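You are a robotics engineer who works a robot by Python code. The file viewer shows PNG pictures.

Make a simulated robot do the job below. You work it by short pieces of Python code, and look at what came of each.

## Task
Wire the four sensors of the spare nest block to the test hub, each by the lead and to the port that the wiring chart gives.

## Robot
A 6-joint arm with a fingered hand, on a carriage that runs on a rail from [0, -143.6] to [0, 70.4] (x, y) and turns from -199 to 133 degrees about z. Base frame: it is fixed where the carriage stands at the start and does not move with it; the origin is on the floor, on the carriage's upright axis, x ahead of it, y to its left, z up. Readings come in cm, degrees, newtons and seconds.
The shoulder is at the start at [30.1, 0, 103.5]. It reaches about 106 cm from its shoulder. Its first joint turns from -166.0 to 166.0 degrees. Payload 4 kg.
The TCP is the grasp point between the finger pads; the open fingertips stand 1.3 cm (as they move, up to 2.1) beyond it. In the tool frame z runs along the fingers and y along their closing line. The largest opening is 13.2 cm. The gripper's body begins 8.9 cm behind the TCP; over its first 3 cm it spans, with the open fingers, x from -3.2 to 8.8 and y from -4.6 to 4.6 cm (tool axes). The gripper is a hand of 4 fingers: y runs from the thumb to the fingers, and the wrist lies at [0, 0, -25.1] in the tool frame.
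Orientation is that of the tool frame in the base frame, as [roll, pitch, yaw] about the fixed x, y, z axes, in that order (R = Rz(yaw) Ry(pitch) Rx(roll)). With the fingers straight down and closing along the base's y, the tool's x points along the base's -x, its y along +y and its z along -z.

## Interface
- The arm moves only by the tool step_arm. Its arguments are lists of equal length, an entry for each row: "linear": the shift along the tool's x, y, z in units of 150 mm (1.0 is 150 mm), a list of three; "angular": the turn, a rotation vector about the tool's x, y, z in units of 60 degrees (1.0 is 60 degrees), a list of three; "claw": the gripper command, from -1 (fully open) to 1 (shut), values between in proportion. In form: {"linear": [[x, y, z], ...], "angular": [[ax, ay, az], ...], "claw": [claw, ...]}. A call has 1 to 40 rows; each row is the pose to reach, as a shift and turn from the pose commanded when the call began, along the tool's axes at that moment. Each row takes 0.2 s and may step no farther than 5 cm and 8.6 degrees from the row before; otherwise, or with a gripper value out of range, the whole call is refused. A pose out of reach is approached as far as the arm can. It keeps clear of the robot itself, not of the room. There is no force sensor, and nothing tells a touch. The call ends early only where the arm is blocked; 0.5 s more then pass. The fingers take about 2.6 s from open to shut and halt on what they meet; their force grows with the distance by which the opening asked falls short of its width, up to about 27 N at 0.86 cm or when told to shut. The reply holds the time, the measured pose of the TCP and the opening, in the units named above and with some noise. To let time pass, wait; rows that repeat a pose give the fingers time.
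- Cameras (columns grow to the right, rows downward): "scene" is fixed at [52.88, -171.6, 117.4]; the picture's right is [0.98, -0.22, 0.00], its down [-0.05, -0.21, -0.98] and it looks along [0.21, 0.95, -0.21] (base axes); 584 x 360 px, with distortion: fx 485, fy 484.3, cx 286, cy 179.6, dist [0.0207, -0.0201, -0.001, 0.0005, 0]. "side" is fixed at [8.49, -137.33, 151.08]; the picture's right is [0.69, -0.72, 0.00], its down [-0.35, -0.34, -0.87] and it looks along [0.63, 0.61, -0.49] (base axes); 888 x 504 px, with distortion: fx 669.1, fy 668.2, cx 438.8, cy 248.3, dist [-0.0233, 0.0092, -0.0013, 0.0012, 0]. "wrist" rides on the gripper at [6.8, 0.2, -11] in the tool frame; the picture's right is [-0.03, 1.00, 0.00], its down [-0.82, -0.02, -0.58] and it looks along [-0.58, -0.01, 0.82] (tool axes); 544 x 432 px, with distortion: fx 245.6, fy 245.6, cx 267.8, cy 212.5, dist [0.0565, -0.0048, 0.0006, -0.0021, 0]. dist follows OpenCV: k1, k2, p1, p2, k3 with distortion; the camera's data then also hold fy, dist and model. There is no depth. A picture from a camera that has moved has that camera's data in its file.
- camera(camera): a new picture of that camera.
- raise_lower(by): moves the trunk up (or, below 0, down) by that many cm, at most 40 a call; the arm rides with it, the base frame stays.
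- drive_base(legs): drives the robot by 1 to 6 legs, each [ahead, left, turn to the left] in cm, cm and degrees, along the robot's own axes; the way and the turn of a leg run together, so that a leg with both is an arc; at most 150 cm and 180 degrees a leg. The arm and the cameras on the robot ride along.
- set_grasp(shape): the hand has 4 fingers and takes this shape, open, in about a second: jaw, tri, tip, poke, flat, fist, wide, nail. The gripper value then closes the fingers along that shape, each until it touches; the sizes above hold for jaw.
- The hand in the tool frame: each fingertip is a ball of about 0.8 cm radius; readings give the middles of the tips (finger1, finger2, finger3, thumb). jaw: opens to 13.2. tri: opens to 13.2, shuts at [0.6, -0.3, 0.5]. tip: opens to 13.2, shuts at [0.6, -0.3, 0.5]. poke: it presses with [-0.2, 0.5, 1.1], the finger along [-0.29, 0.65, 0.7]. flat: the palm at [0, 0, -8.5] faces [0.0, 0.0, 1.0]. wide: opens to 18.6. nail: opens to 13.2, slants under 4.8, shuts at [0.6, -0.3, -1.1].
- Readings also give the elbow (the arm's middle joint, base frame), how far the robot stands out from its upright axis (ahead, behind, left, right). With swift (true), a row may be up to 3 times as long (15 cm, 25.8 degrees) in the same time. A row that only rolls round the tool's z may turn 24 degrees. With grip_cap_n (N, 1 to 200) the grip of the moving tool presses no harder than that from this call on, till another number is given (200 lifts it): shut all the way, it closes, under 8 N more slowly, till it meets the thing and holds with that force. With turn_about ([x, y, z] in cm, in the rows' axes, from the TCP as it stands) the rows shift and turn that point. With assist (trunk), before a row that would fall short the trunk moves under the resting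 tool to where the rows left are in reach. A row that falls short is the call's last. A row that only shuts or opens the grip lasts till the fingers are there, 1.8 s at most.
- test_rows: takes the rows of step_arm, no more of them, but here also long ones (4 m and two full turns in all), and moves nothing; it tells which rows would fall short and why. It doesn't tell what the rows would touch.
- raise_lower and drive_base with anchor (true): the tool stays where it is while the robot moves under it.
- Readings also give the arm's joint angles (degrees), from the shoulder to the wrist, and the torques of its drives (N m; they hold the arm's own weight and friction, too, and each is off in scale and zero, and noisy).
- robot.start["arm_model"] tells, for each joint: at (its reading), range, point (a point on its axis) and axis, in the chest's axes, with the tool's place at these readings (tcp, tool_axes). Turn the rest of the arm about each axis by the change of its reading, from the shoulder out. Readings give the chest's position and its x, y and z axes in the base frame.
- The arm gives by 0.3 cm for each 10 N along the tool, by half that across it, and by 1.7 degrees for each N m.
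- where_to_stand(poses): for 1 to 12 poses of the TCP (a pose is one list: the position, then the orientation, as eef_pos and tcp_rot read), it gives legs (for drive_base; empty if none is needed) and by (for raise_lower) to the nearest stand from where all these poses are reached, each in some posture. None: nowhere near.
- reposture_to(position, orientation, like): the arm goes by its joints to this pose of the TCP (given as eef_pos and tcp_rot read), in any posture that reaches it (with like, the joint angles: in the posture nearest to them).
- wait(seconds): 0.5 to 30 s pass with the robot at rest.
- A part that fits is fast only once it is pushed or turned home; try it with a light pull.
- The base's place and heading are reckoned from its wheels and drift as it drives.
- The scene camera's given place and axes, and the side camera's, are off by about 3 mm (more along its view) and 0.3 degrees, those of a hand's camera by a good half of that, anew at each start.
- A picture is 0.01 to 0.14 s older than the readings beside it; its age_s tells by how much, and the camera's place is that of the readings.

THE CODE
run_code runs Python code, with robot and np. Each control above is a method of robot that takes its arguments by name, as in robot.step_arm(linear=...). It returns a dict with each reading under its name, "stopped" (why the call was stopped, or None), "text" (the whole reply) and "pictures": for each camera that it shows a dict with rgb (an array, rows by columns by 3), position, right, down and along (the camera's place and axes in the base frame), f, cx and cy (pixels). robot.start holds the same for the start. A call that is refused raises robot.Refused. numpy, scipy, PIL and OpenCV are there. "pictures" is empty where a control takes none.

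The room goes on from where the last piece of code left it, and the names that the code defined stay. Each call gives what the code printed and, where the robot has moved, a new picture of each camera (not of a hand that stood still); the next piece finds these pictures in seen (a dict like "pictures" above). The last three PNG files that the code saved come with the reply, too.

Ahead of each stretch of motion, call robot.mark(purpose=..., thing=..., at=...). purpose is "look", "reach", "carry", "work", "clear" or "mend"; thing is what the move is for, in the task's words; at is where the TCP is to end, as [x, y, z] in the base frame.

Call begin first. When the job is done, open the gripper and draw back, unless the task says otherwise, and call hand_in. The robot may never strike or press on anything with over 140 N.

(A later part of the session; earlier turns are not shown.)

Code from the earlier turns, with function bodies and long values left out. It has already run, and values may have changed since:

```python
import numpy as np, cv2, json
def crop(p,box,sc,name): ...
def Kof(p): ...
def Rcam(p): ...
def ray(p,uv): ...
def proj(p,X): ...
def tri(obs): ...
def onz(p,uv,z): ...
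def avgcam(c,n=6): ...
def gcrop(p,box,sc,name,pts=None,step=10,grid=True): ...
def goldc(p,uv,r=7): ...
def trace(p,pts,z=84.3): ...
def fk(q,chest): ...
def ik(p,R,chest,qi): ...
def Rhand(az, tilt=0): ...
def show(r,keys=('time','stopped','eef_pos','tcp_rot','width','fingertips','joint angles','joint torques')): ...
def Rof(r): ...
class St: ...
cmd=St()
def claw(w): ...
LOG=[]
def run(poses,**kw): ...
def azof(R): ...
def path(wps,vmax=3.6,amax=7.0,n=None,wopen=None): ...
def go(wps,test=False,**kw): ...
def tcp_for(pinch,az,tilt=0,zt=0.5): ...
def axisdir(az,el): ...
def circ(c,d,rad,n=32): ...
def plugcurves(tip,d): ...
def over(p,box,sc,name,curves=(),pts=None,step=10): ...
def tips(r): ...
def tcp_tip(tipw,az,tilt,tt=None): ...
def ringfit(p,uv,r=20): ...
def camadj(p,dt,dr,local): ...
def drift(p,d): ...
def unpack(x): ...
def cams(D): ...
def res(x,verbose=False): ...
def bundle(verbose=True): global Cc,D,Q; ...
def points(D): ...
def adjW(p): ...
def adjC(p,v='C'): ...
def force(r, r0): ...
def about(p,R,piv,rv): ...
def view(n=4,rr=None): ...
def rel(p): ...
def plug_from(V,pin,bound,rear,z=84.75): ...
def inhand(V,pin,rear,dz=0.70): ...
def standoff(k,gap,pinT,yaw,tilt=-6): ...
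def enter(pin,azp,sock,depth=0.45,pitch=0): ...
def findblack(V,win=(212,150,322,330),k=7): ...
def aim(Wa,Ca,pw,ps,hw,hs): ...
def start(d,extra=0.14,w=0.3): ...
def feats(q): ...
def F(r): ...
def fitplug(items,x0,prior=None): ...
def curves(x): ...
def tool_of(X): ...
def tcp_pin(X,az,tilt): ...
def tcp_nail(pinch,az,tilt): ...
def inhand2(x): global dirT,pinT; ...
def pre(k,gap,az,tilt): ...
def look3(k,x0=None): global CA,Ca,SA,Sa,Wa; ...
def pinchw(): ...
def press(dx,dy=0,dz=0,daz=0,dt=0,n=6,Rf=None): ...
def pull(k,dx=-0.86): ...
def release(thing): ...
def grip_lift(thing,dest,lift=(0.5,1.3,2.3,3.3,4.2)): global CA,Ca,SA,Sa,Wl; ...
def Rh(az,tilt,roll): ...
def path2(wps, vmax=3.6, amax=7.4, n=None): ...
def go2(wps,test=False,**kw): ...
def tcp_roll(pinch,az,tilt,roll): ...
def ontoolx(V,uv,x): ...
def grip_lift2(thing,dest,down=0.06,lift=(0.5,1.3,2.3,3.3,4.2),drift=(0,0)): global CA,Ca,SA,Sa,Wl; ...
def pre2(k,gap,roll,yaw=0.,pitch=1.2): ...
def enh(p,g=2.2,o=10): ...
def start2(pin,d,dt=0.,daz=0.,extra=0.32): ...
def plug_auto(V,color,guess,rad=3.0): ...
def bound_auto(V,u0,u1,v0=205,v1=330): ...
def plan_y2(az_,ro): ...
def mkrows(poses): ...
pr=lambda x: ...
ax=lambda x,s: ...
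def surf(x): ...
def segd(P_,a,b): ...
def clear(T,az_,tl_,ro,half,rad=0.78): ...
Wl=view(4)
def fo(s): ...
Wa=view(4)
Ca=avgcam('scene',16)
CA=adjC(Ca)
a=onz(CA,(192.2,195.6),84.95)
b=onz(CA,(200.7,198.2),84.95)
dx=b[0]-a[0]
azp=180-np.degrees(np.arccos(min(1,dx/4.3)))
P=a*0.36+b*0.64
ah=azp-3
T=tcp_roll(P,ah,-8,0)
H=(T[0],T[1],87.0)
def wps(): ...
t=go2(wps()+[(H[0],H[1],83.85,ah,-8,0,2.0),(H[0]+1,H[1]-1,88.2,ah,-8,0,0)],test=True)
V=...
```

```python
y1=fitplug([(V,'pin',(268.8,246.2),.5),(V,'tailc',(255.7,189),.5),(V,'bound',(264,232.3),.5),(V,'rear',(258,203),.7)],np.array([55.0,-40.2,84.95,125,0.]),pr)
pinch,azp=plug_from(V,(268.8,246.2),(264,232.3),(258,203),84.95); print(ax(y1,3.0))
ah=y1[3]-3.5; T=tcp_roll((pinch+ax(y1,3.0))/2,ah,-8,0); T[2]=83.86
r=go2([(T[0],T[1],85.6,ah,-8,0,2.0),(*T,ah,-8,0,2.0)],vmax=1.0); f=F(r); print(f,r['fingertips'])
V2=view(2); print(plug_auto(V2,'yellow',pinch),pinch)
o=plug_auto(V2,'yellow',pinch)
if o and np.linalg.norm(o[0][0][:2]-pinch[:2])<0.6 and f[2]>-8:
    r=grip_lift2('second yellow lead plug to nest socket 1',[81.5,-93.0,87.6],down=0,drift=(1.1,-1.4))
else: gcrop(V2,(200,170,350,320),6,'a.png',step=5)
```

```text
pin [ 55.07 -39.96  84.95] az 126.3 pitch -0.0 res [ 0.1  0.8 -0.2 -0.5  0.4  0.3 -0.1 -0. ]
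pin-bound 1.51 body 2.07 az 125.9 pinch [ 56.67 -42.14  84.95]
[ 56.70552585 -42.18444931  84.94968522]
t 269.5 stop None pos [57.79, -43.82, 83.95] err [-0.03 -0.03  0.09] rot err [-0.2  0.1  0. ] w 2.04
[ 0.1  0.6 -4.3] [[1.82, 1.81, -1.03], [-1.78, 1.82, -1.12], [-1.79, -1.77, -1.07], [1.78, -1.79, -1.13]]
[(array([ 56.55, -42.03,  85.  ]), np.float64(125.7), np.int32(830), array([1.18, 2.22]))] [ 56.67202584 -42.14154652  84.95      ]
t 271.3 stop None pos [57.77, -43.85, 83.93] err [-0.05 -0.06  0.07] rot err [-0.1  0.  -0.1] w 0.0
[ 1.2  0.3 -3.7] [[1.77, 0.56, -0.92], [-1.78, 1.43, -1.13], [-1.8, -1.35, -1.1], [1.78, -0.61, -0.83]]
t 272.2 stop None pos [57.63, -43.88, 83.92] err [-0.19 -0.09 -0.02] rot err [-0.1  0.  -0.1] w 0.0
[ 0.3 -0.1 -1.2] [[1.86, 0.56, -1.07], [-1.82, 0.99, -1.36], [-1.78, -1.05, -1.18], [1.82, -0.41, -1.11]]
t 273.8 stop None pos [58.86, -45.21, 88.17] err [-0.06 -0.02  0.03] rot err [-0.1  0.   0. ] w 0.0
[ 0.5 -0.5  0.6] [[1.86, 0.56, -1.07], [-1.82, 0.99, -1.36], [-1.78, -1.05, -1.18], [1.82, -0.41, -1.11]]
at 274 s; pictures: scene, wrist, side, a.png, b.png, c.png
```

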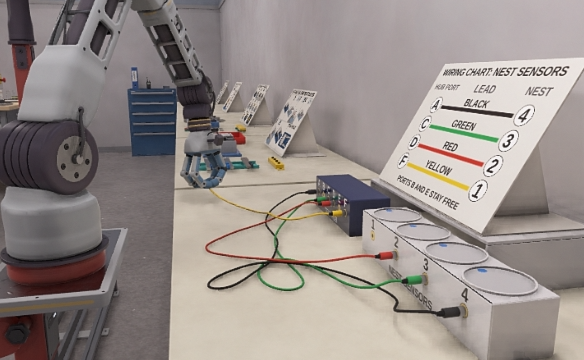

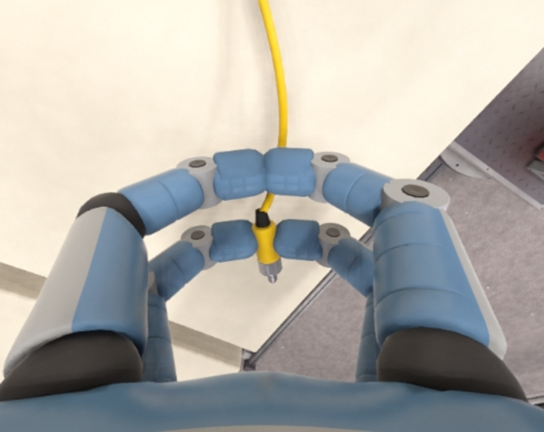

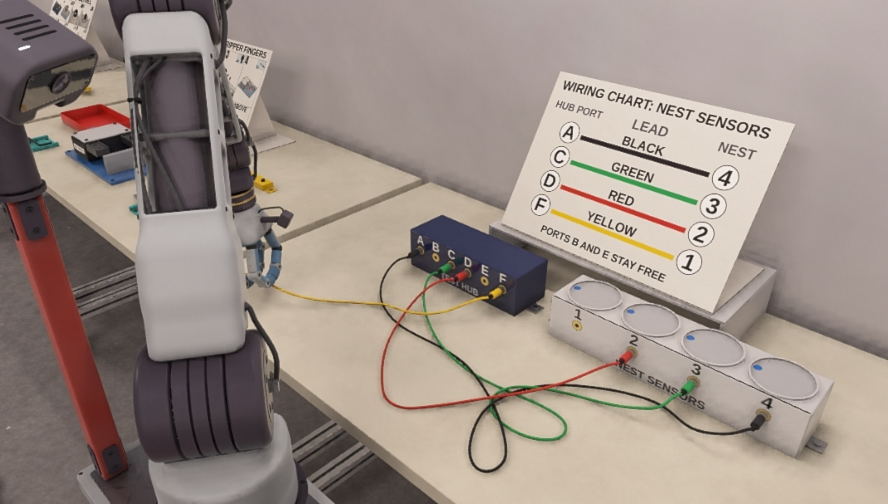

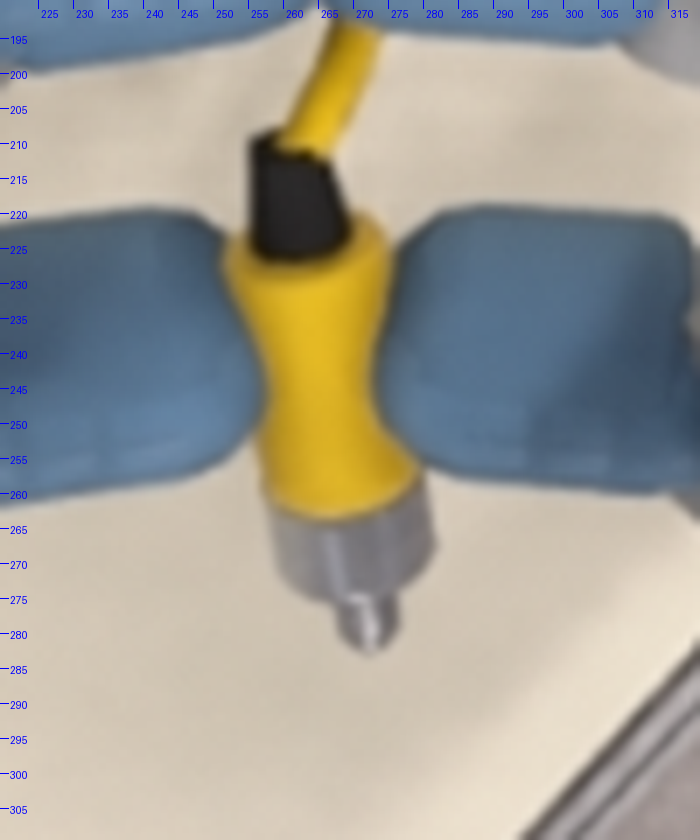

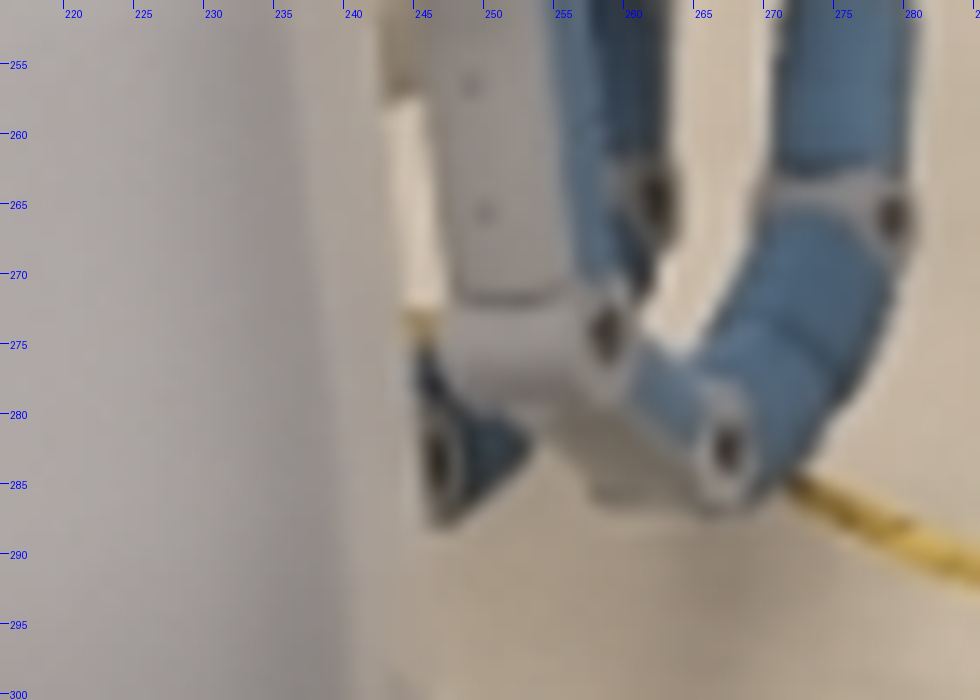

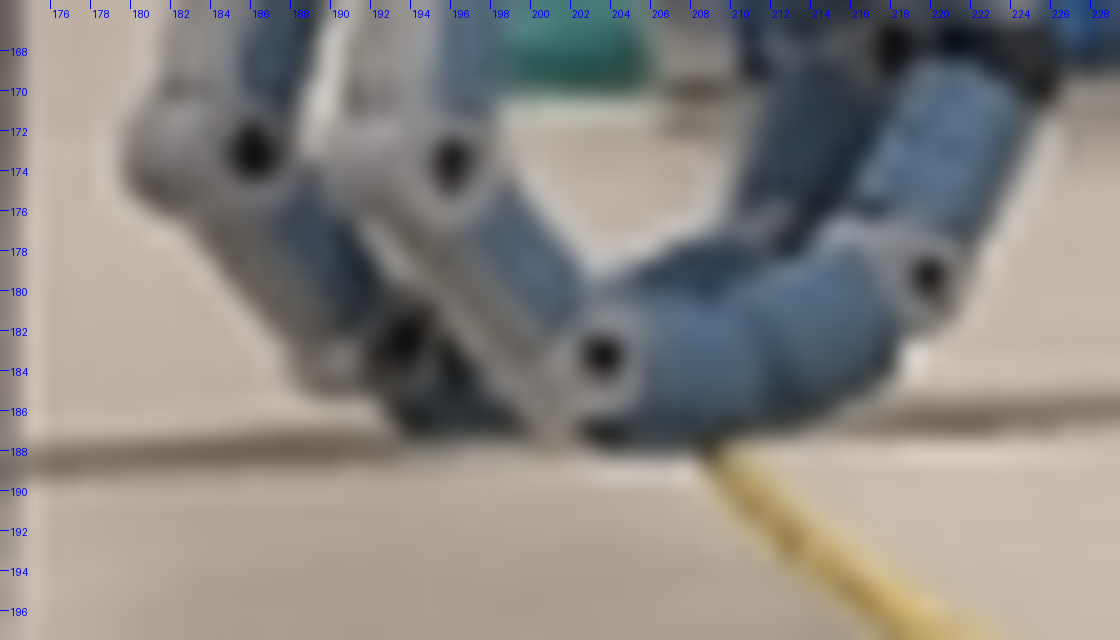

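```python
def prd(x):
    pt=tool_of(x[:3]); dt=Rof(LOG[-1][2]).T@axisdir(x[3],x[4]); a=pt-dt*(pt[0]+1.8)/dt[0]
    return [(a[2]+1.40)/.04,(x[4]-0.3)/1.5]
x=fitplug([(Wl,'pin',(272,279),.5),(Wl,'tailc',(260.4,210),.7),(Wl,'bound',(267,263.8),.5),(Wl,'rear',(262.5,229.3),.7)],np.array([56.2,-41.6,89.1,129,0.]),prd)
inhand2(x)
G,az,tl,x0=pre2('1',0.7,0,1.0,1.0); print(G,az,tl)
wp=[(61.5,-52,93.8,110,-8,0,0),(66,-72,98,60,-8,0,0),(73,-90,95,6,-8,0,0),(G[0]-1.6,G[1]+0.1,G[2]+0.35,az,tl,0,0),(*G,az,tl,0,0)]
t=go2(wp,test=True,vmax=2.5)
if 'every row is in reach' in t['text'] and -10.5<tl<-4:
    r=go2(wp,vmax=2.5); r0=r; print(F(r),r['fingertips'],r['joint angles'])
    look3('1',x0)
```

```text
pin [ 56.15 -41.42  89.36] az 129.2 pitch 0.8 res [-0.2 -0.   0.1  0.8  0.5  0.3 -0.1  0.3]
pinT [-4.42  0.22 -1.81] yaw/pitch for an upright hand [6.5 8.8] axis at pinch [-1.8  -0.08 -1.4 ] s 2.91
[ 80.42212762 -92.77599054  87.55949114] -5.395705161001557 -7.854886453306467
27 every row is in reach
fingertips at the last pose, as now bent (base frame): [[78.8, -92.2, 88.8], [82.4, -92.0, 88.6], [82.2, -94.1, 88.5], [78.7, -93.1, 88.9]]
t 279.6 stop None pos [80.33, -92.86, 87.49] err [-0.09 -0.08 -0.07] rot err [ 0.3  0.3 -0. ] w 0.0
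[ 0.4 -0.  -0.3] [[1.86, 0.56, -1.07], [-1.82, 0.99, -1.36], [-1.78, -1.05, -1.18], [1.82, -0.41, -1.11]] [11.1, 32.5, 0.0, 104.3, -0.7, 51.2, -95.3]
predicted in wrist: pin [271.4 278.3] socket [273.3 290.8]
at 280 s; pictures: scene, wrist, side, a.png, b.png, c.png
```

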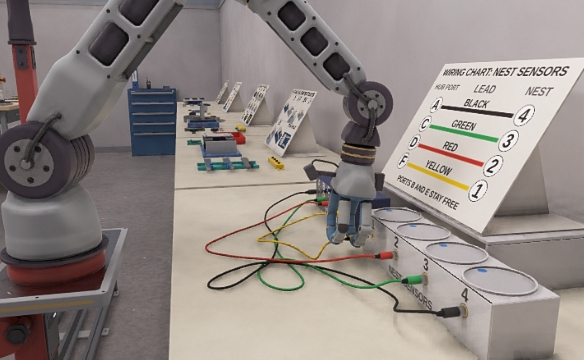

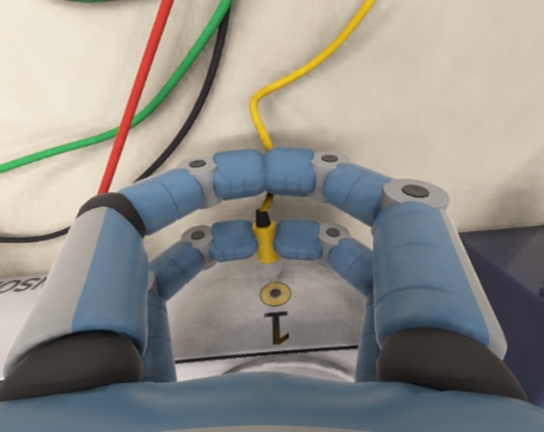

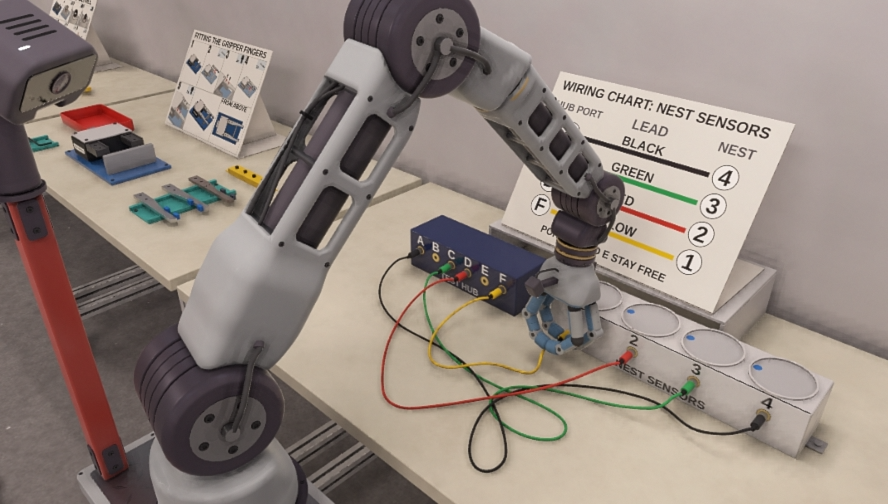

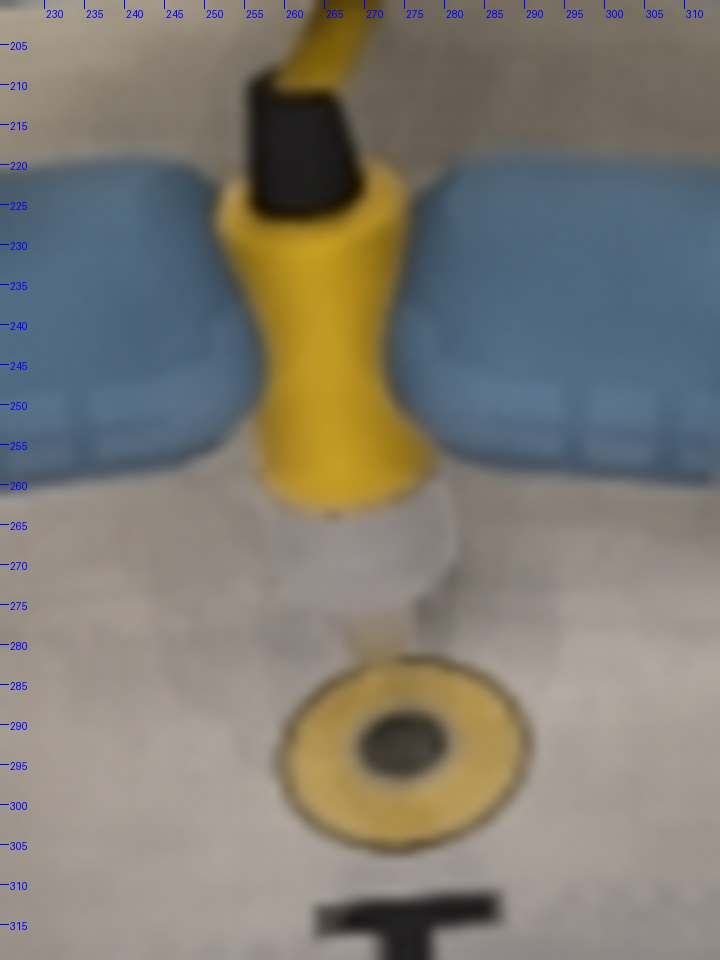

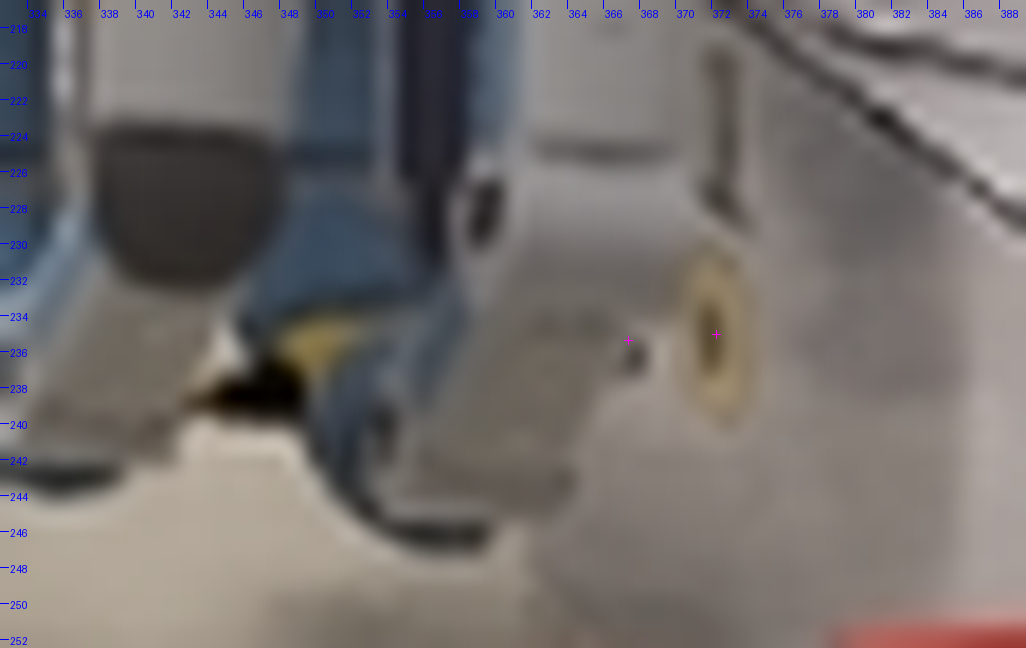

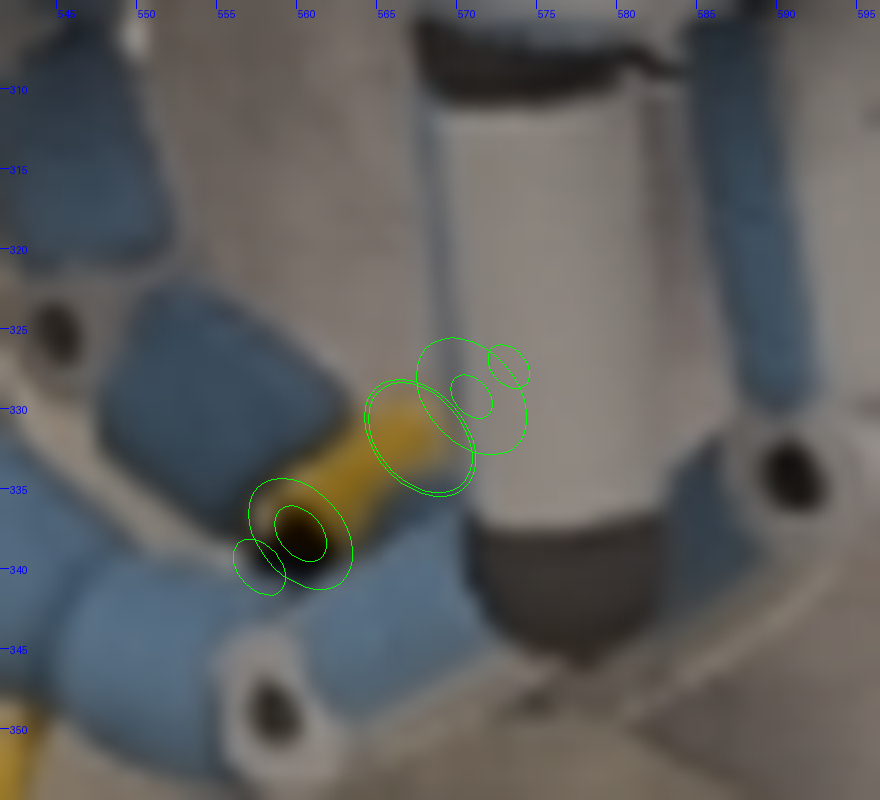

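```python
d=aim(Wa,Ca,(272,279),(367.1,236.3),(274.8,292.5),(372.1,235.3))
if 0.8<d[0]<1.15 and abs(d[1])<0.2 and abs(d[2])<0.25:
    robot.mark(purpose='work',thing='yellow lead plug into nest socket 1',at=[float(v) for v in (cmd.p+[2.3,0.1,0.2]).round(1)])
    r=start2(x0[:3],d)
    look3('1')
```

```text
pin [ 84.99 -92.96  88.69] socket [ 85.96 -92.91  88.78] d [0.96 0.05 0.09] [array([-0.1, -1.7]), array([ 0.4, -0.4])] [array([-0.1, -1.4]), array([ 0.3, -0.3])]
t 280.7 stop None pos [81.35, -92.73, 87.65] err [-0.36 -0.01 -0.  ] rot err [ 0.3  0.2 -0. ] w 0.0
F [ 3.1  0.7 -0.1] [ 3.5  0.7 -0.8] [[1.86, 0.56, -1.07], [-1.82, 0.99, -1.36], [-1.78, -1.05, -1.18], [1.82, -0.41, -1.11]]
at 281 s; pictures: scene, wrist, side, a.png, b.png, c.png
```

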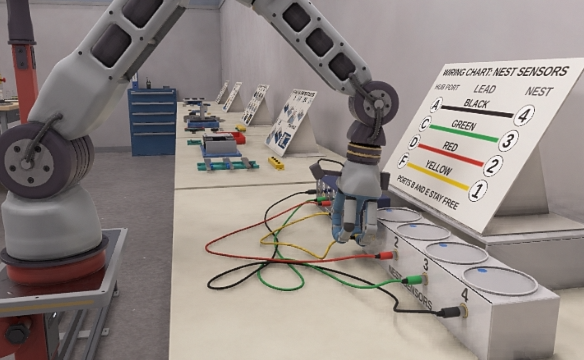

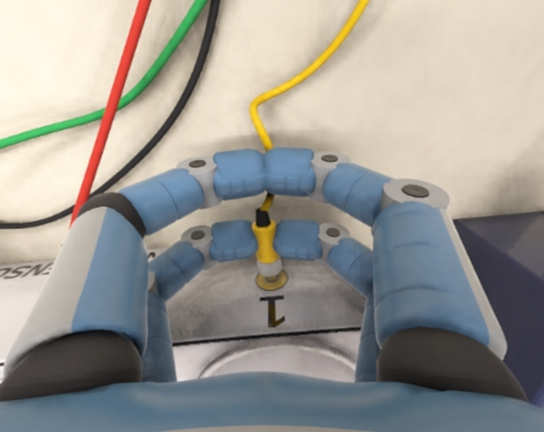

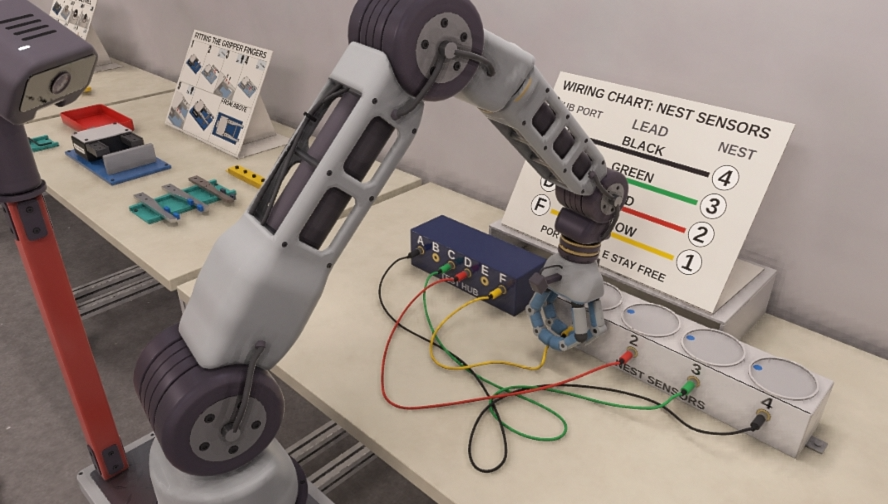

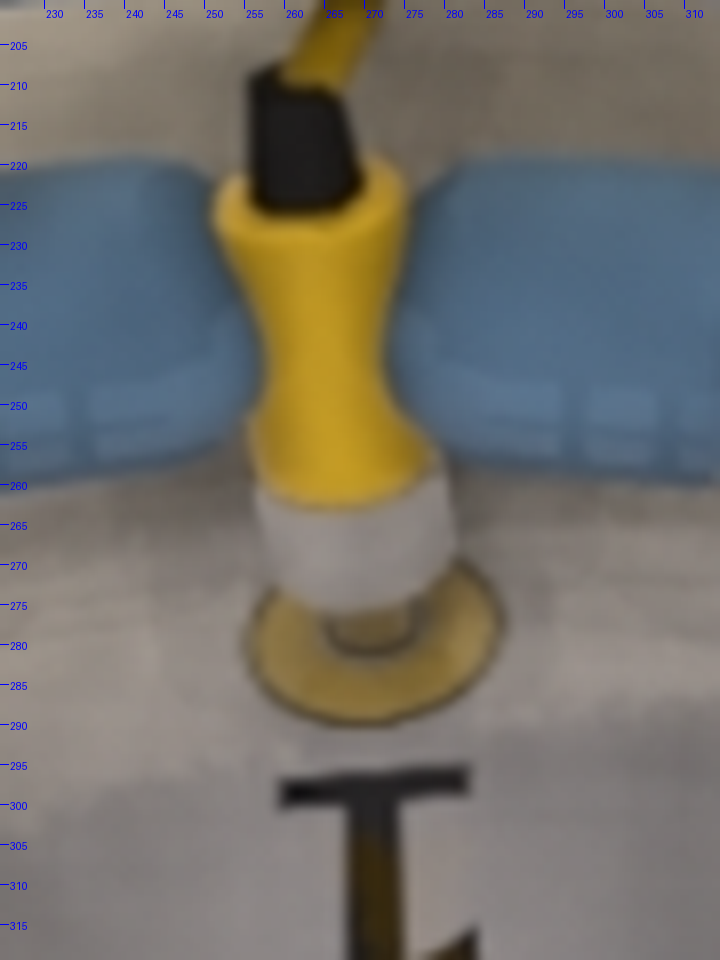

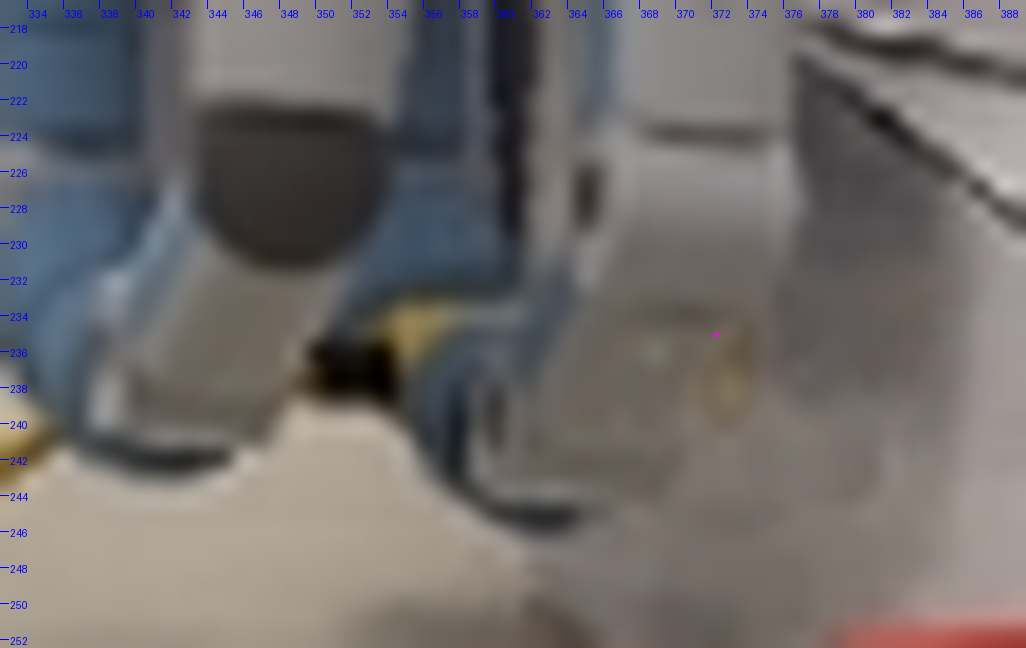

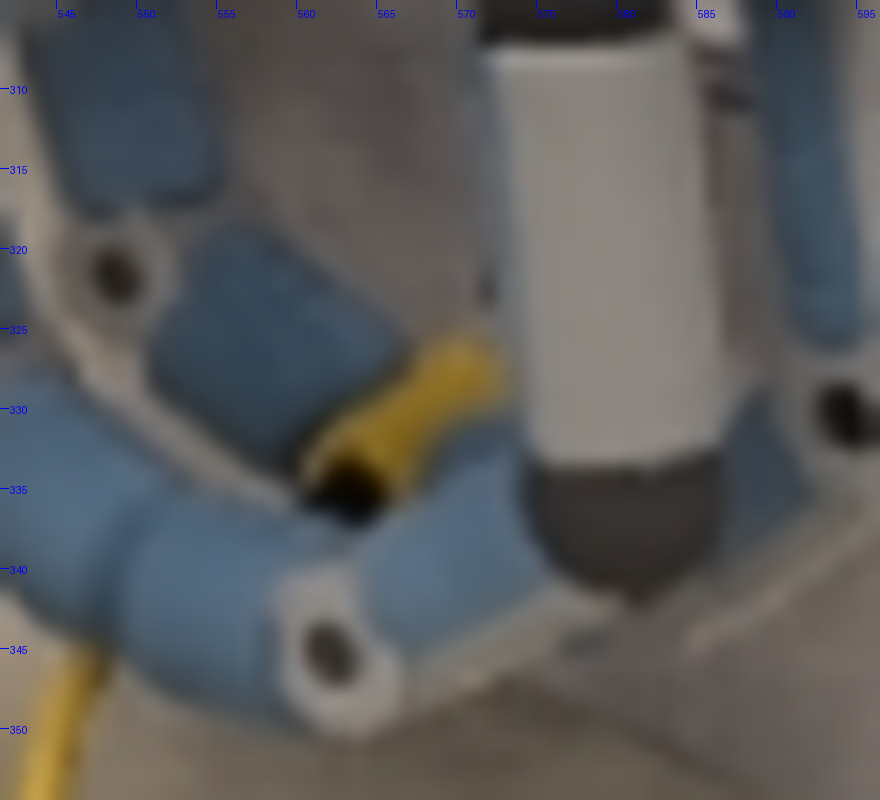

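```python
r=press(1.17,0.03,0.11,2.0,1.0)
look3('1')
```

```text
t 282.4 stop None pos [82.17, -92.72, 87.64] err [-0.72  0.04 -0.09] rot err [ 0.1  0.2 -0. ] w 0.0
F [13.9  0.9 -2.8] [[1.86, 0.56, -1.07], [-1.82, 0.99, -1.36], [-1.78, -1.05, -1.18], [1.82, -0.41, -1.11]]
at 282 s; pictures: scene, wrist, side, a.png, b.png, c.png
```

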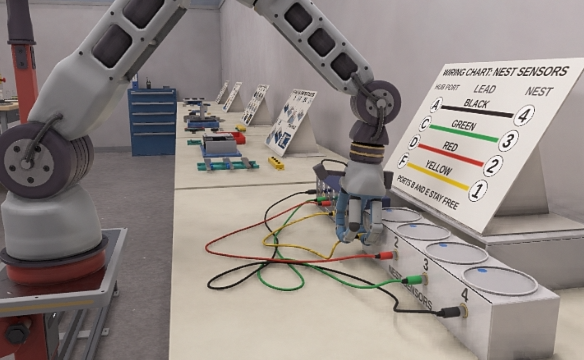

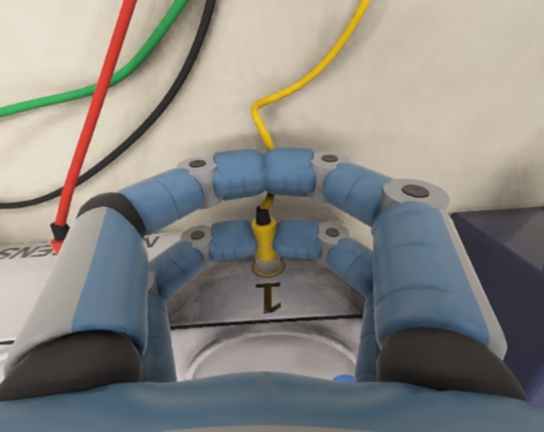

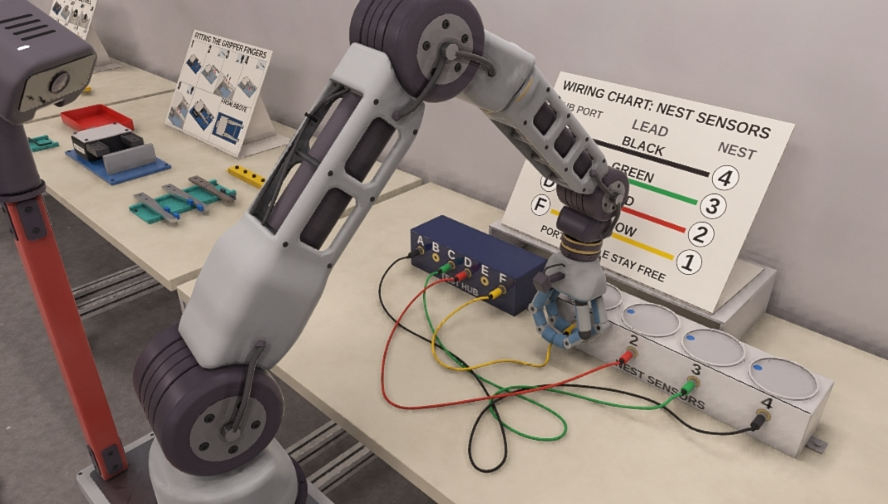

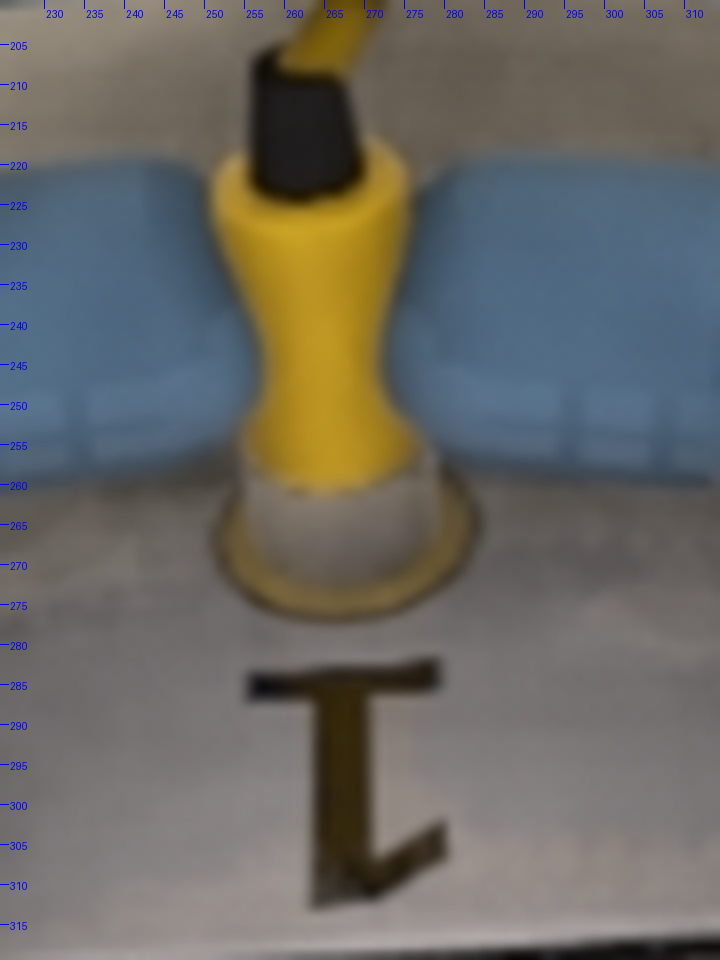

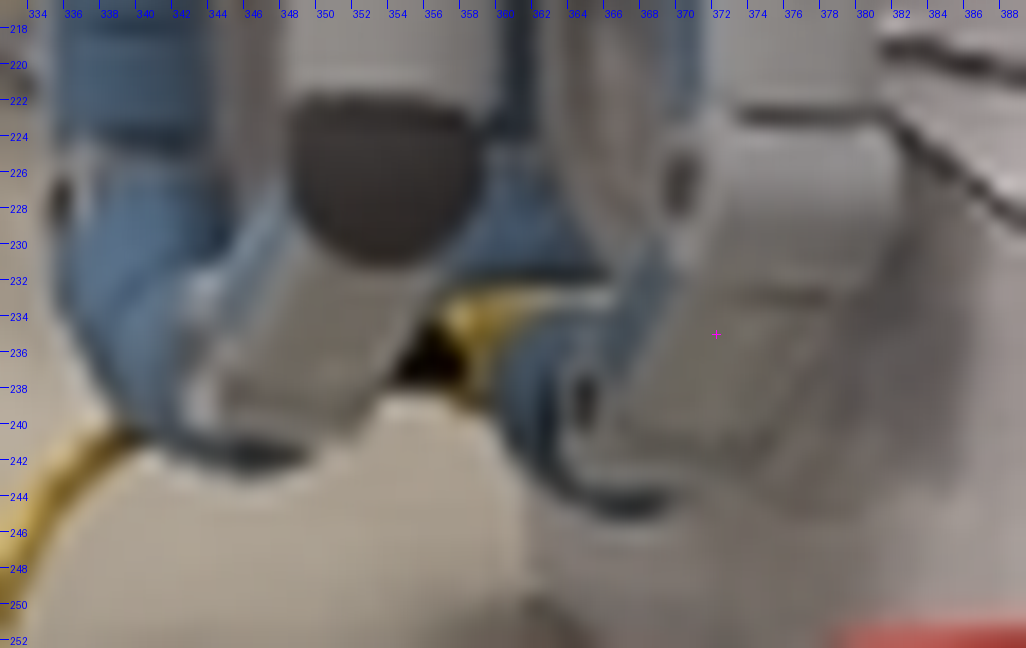

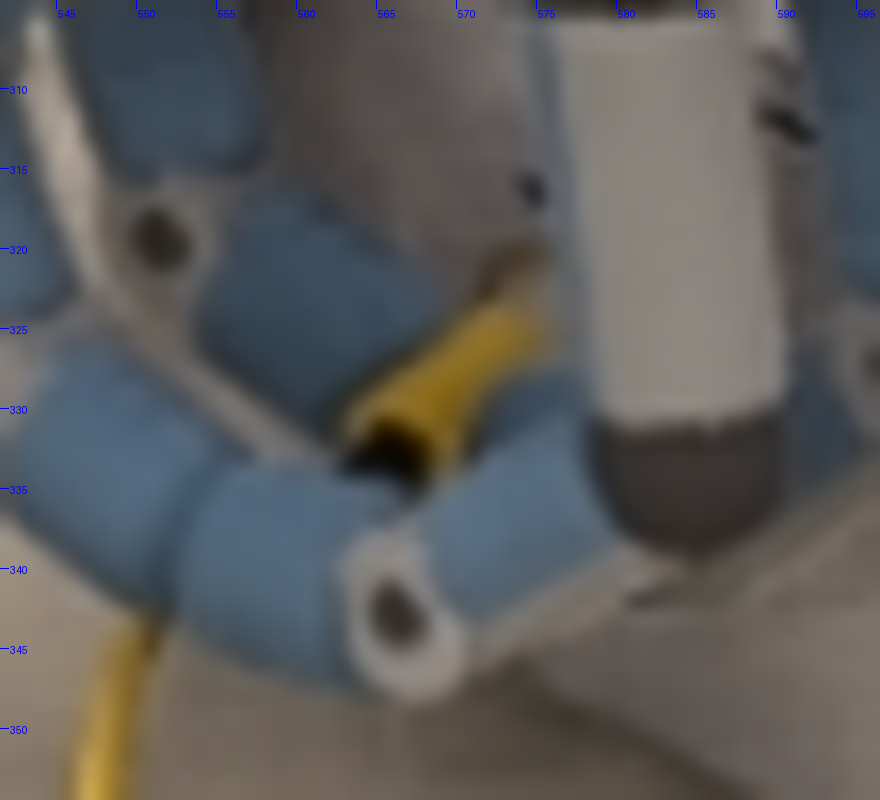

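```python
f=pull('yellow lead plug in nest socket 1',dx=-0.95)
Wa=view(4); gcrop(Wa,(225,200,315,320),7,'a.png',step=5)
```

```text
t 283.4 stop None pos [82.05, -92.74, 87.78] err [0.11 0.02 0.05] rot err [ 0.1 -0.1  0.1] w 0.0
pull F [-6.4  0.3  0.4]
at 283 s; pictures: scene, wrist, side, a.png
```

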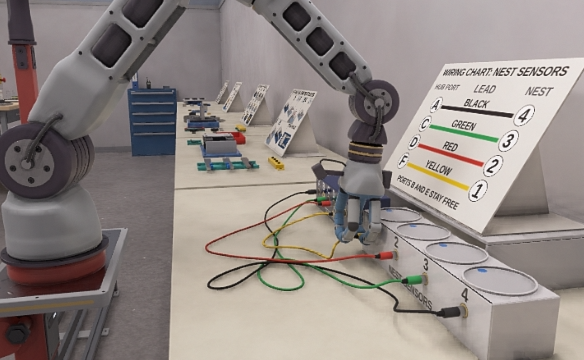

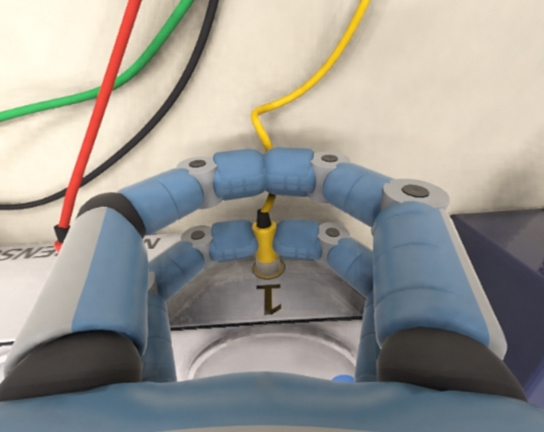

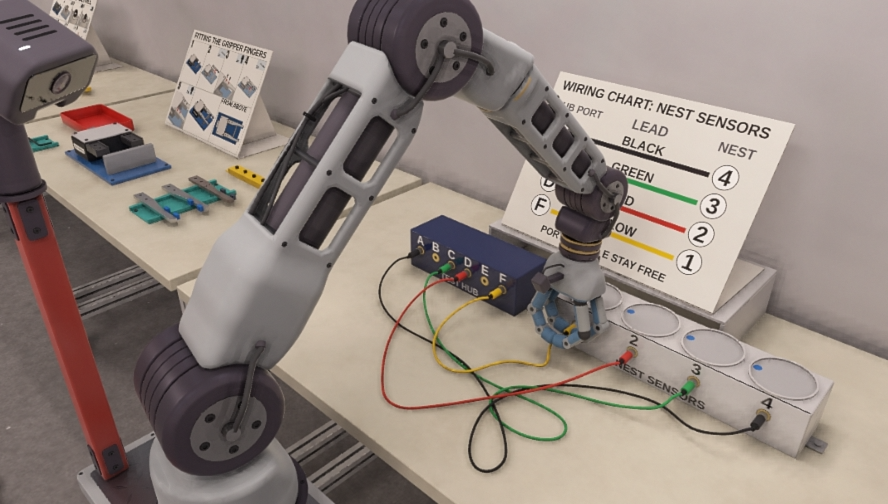

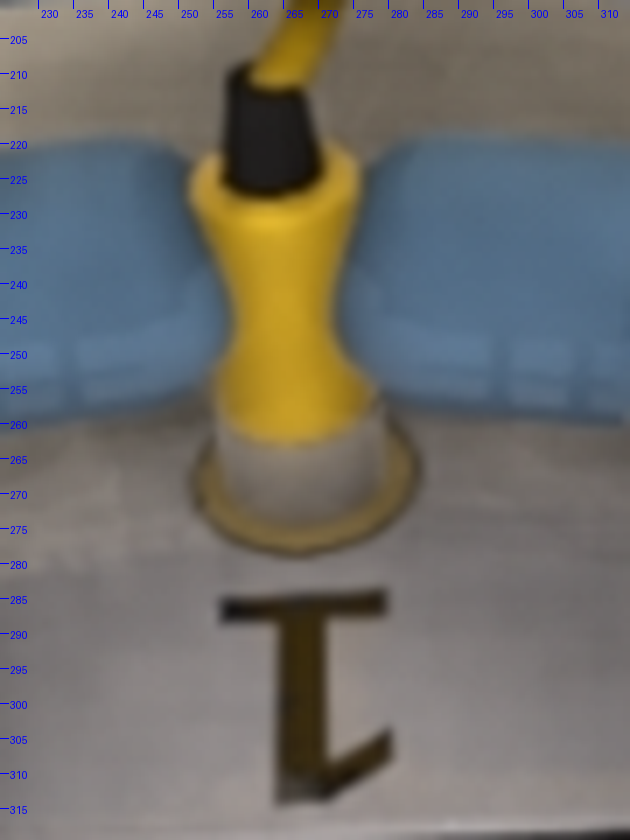

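```python
end=(72,-91,110)
def wps(): return [(cmd.p[0]-0.3,cmd.p[1],90.8,cmd.az,cmd.tilt,0,2.0),(79.5,-92.5,97,cmd.az,-5,0,3.0),(*end,0,0,0,13.2)]
t=go2(wps(),test=True,vmax=2.2)
if 'every row is in reach' in t['text']:
    r=release('yellow lead plug in nest socket 1')
    robot.mark(purpose='clear',thing='yellow lead plug in nest socket 1',at=[float(v) for v in end])
    r=go2(wps(),vmax=2.2); print(F(r),r['fingertips'])
    Sa=avgcam('side',10); gcrop(Sa,(370,205,840,480),4,'a.png',grid=False)
    Ca=avgcam('scene',14); gcrop(Ca,(280,170,490,335),8,'b.png',grid=False)
    Wf=view(4); gcrop(Wf,(0,0,544,432),3,'c.png',grid=False)
```

```text
14 every row is in reach
fingertips at the last pose, as now bent (base frame): [[70.1, -90.6, 111.0], [73.7, -90.1, 111.3], [73.7, -92.2, 111.2], [70.1, -91.5, 111.1]]
t 284.7 stop None pos [81.9, -92.77, 87.58] err [-0.19 -0.01 -0.15] rot err [0.  0.  0.1] w 2.02
t 288.0 stop None pos [72.08, -91.15, 110.06] err [ 0.08 -0.15  0.06] rot err [ 0.   0.3 -0.1] w 9.31
[-0.9  0.2  2.9] [[1.75, 4.54, 0.45], [-1.8, 4.6, 0.44], [-1.79, -4.28, 0.4], [1.8, -4.42, 0.5]]
at 289 s; pictures: scene, wrist, side, a.png, b.png, c.png
```

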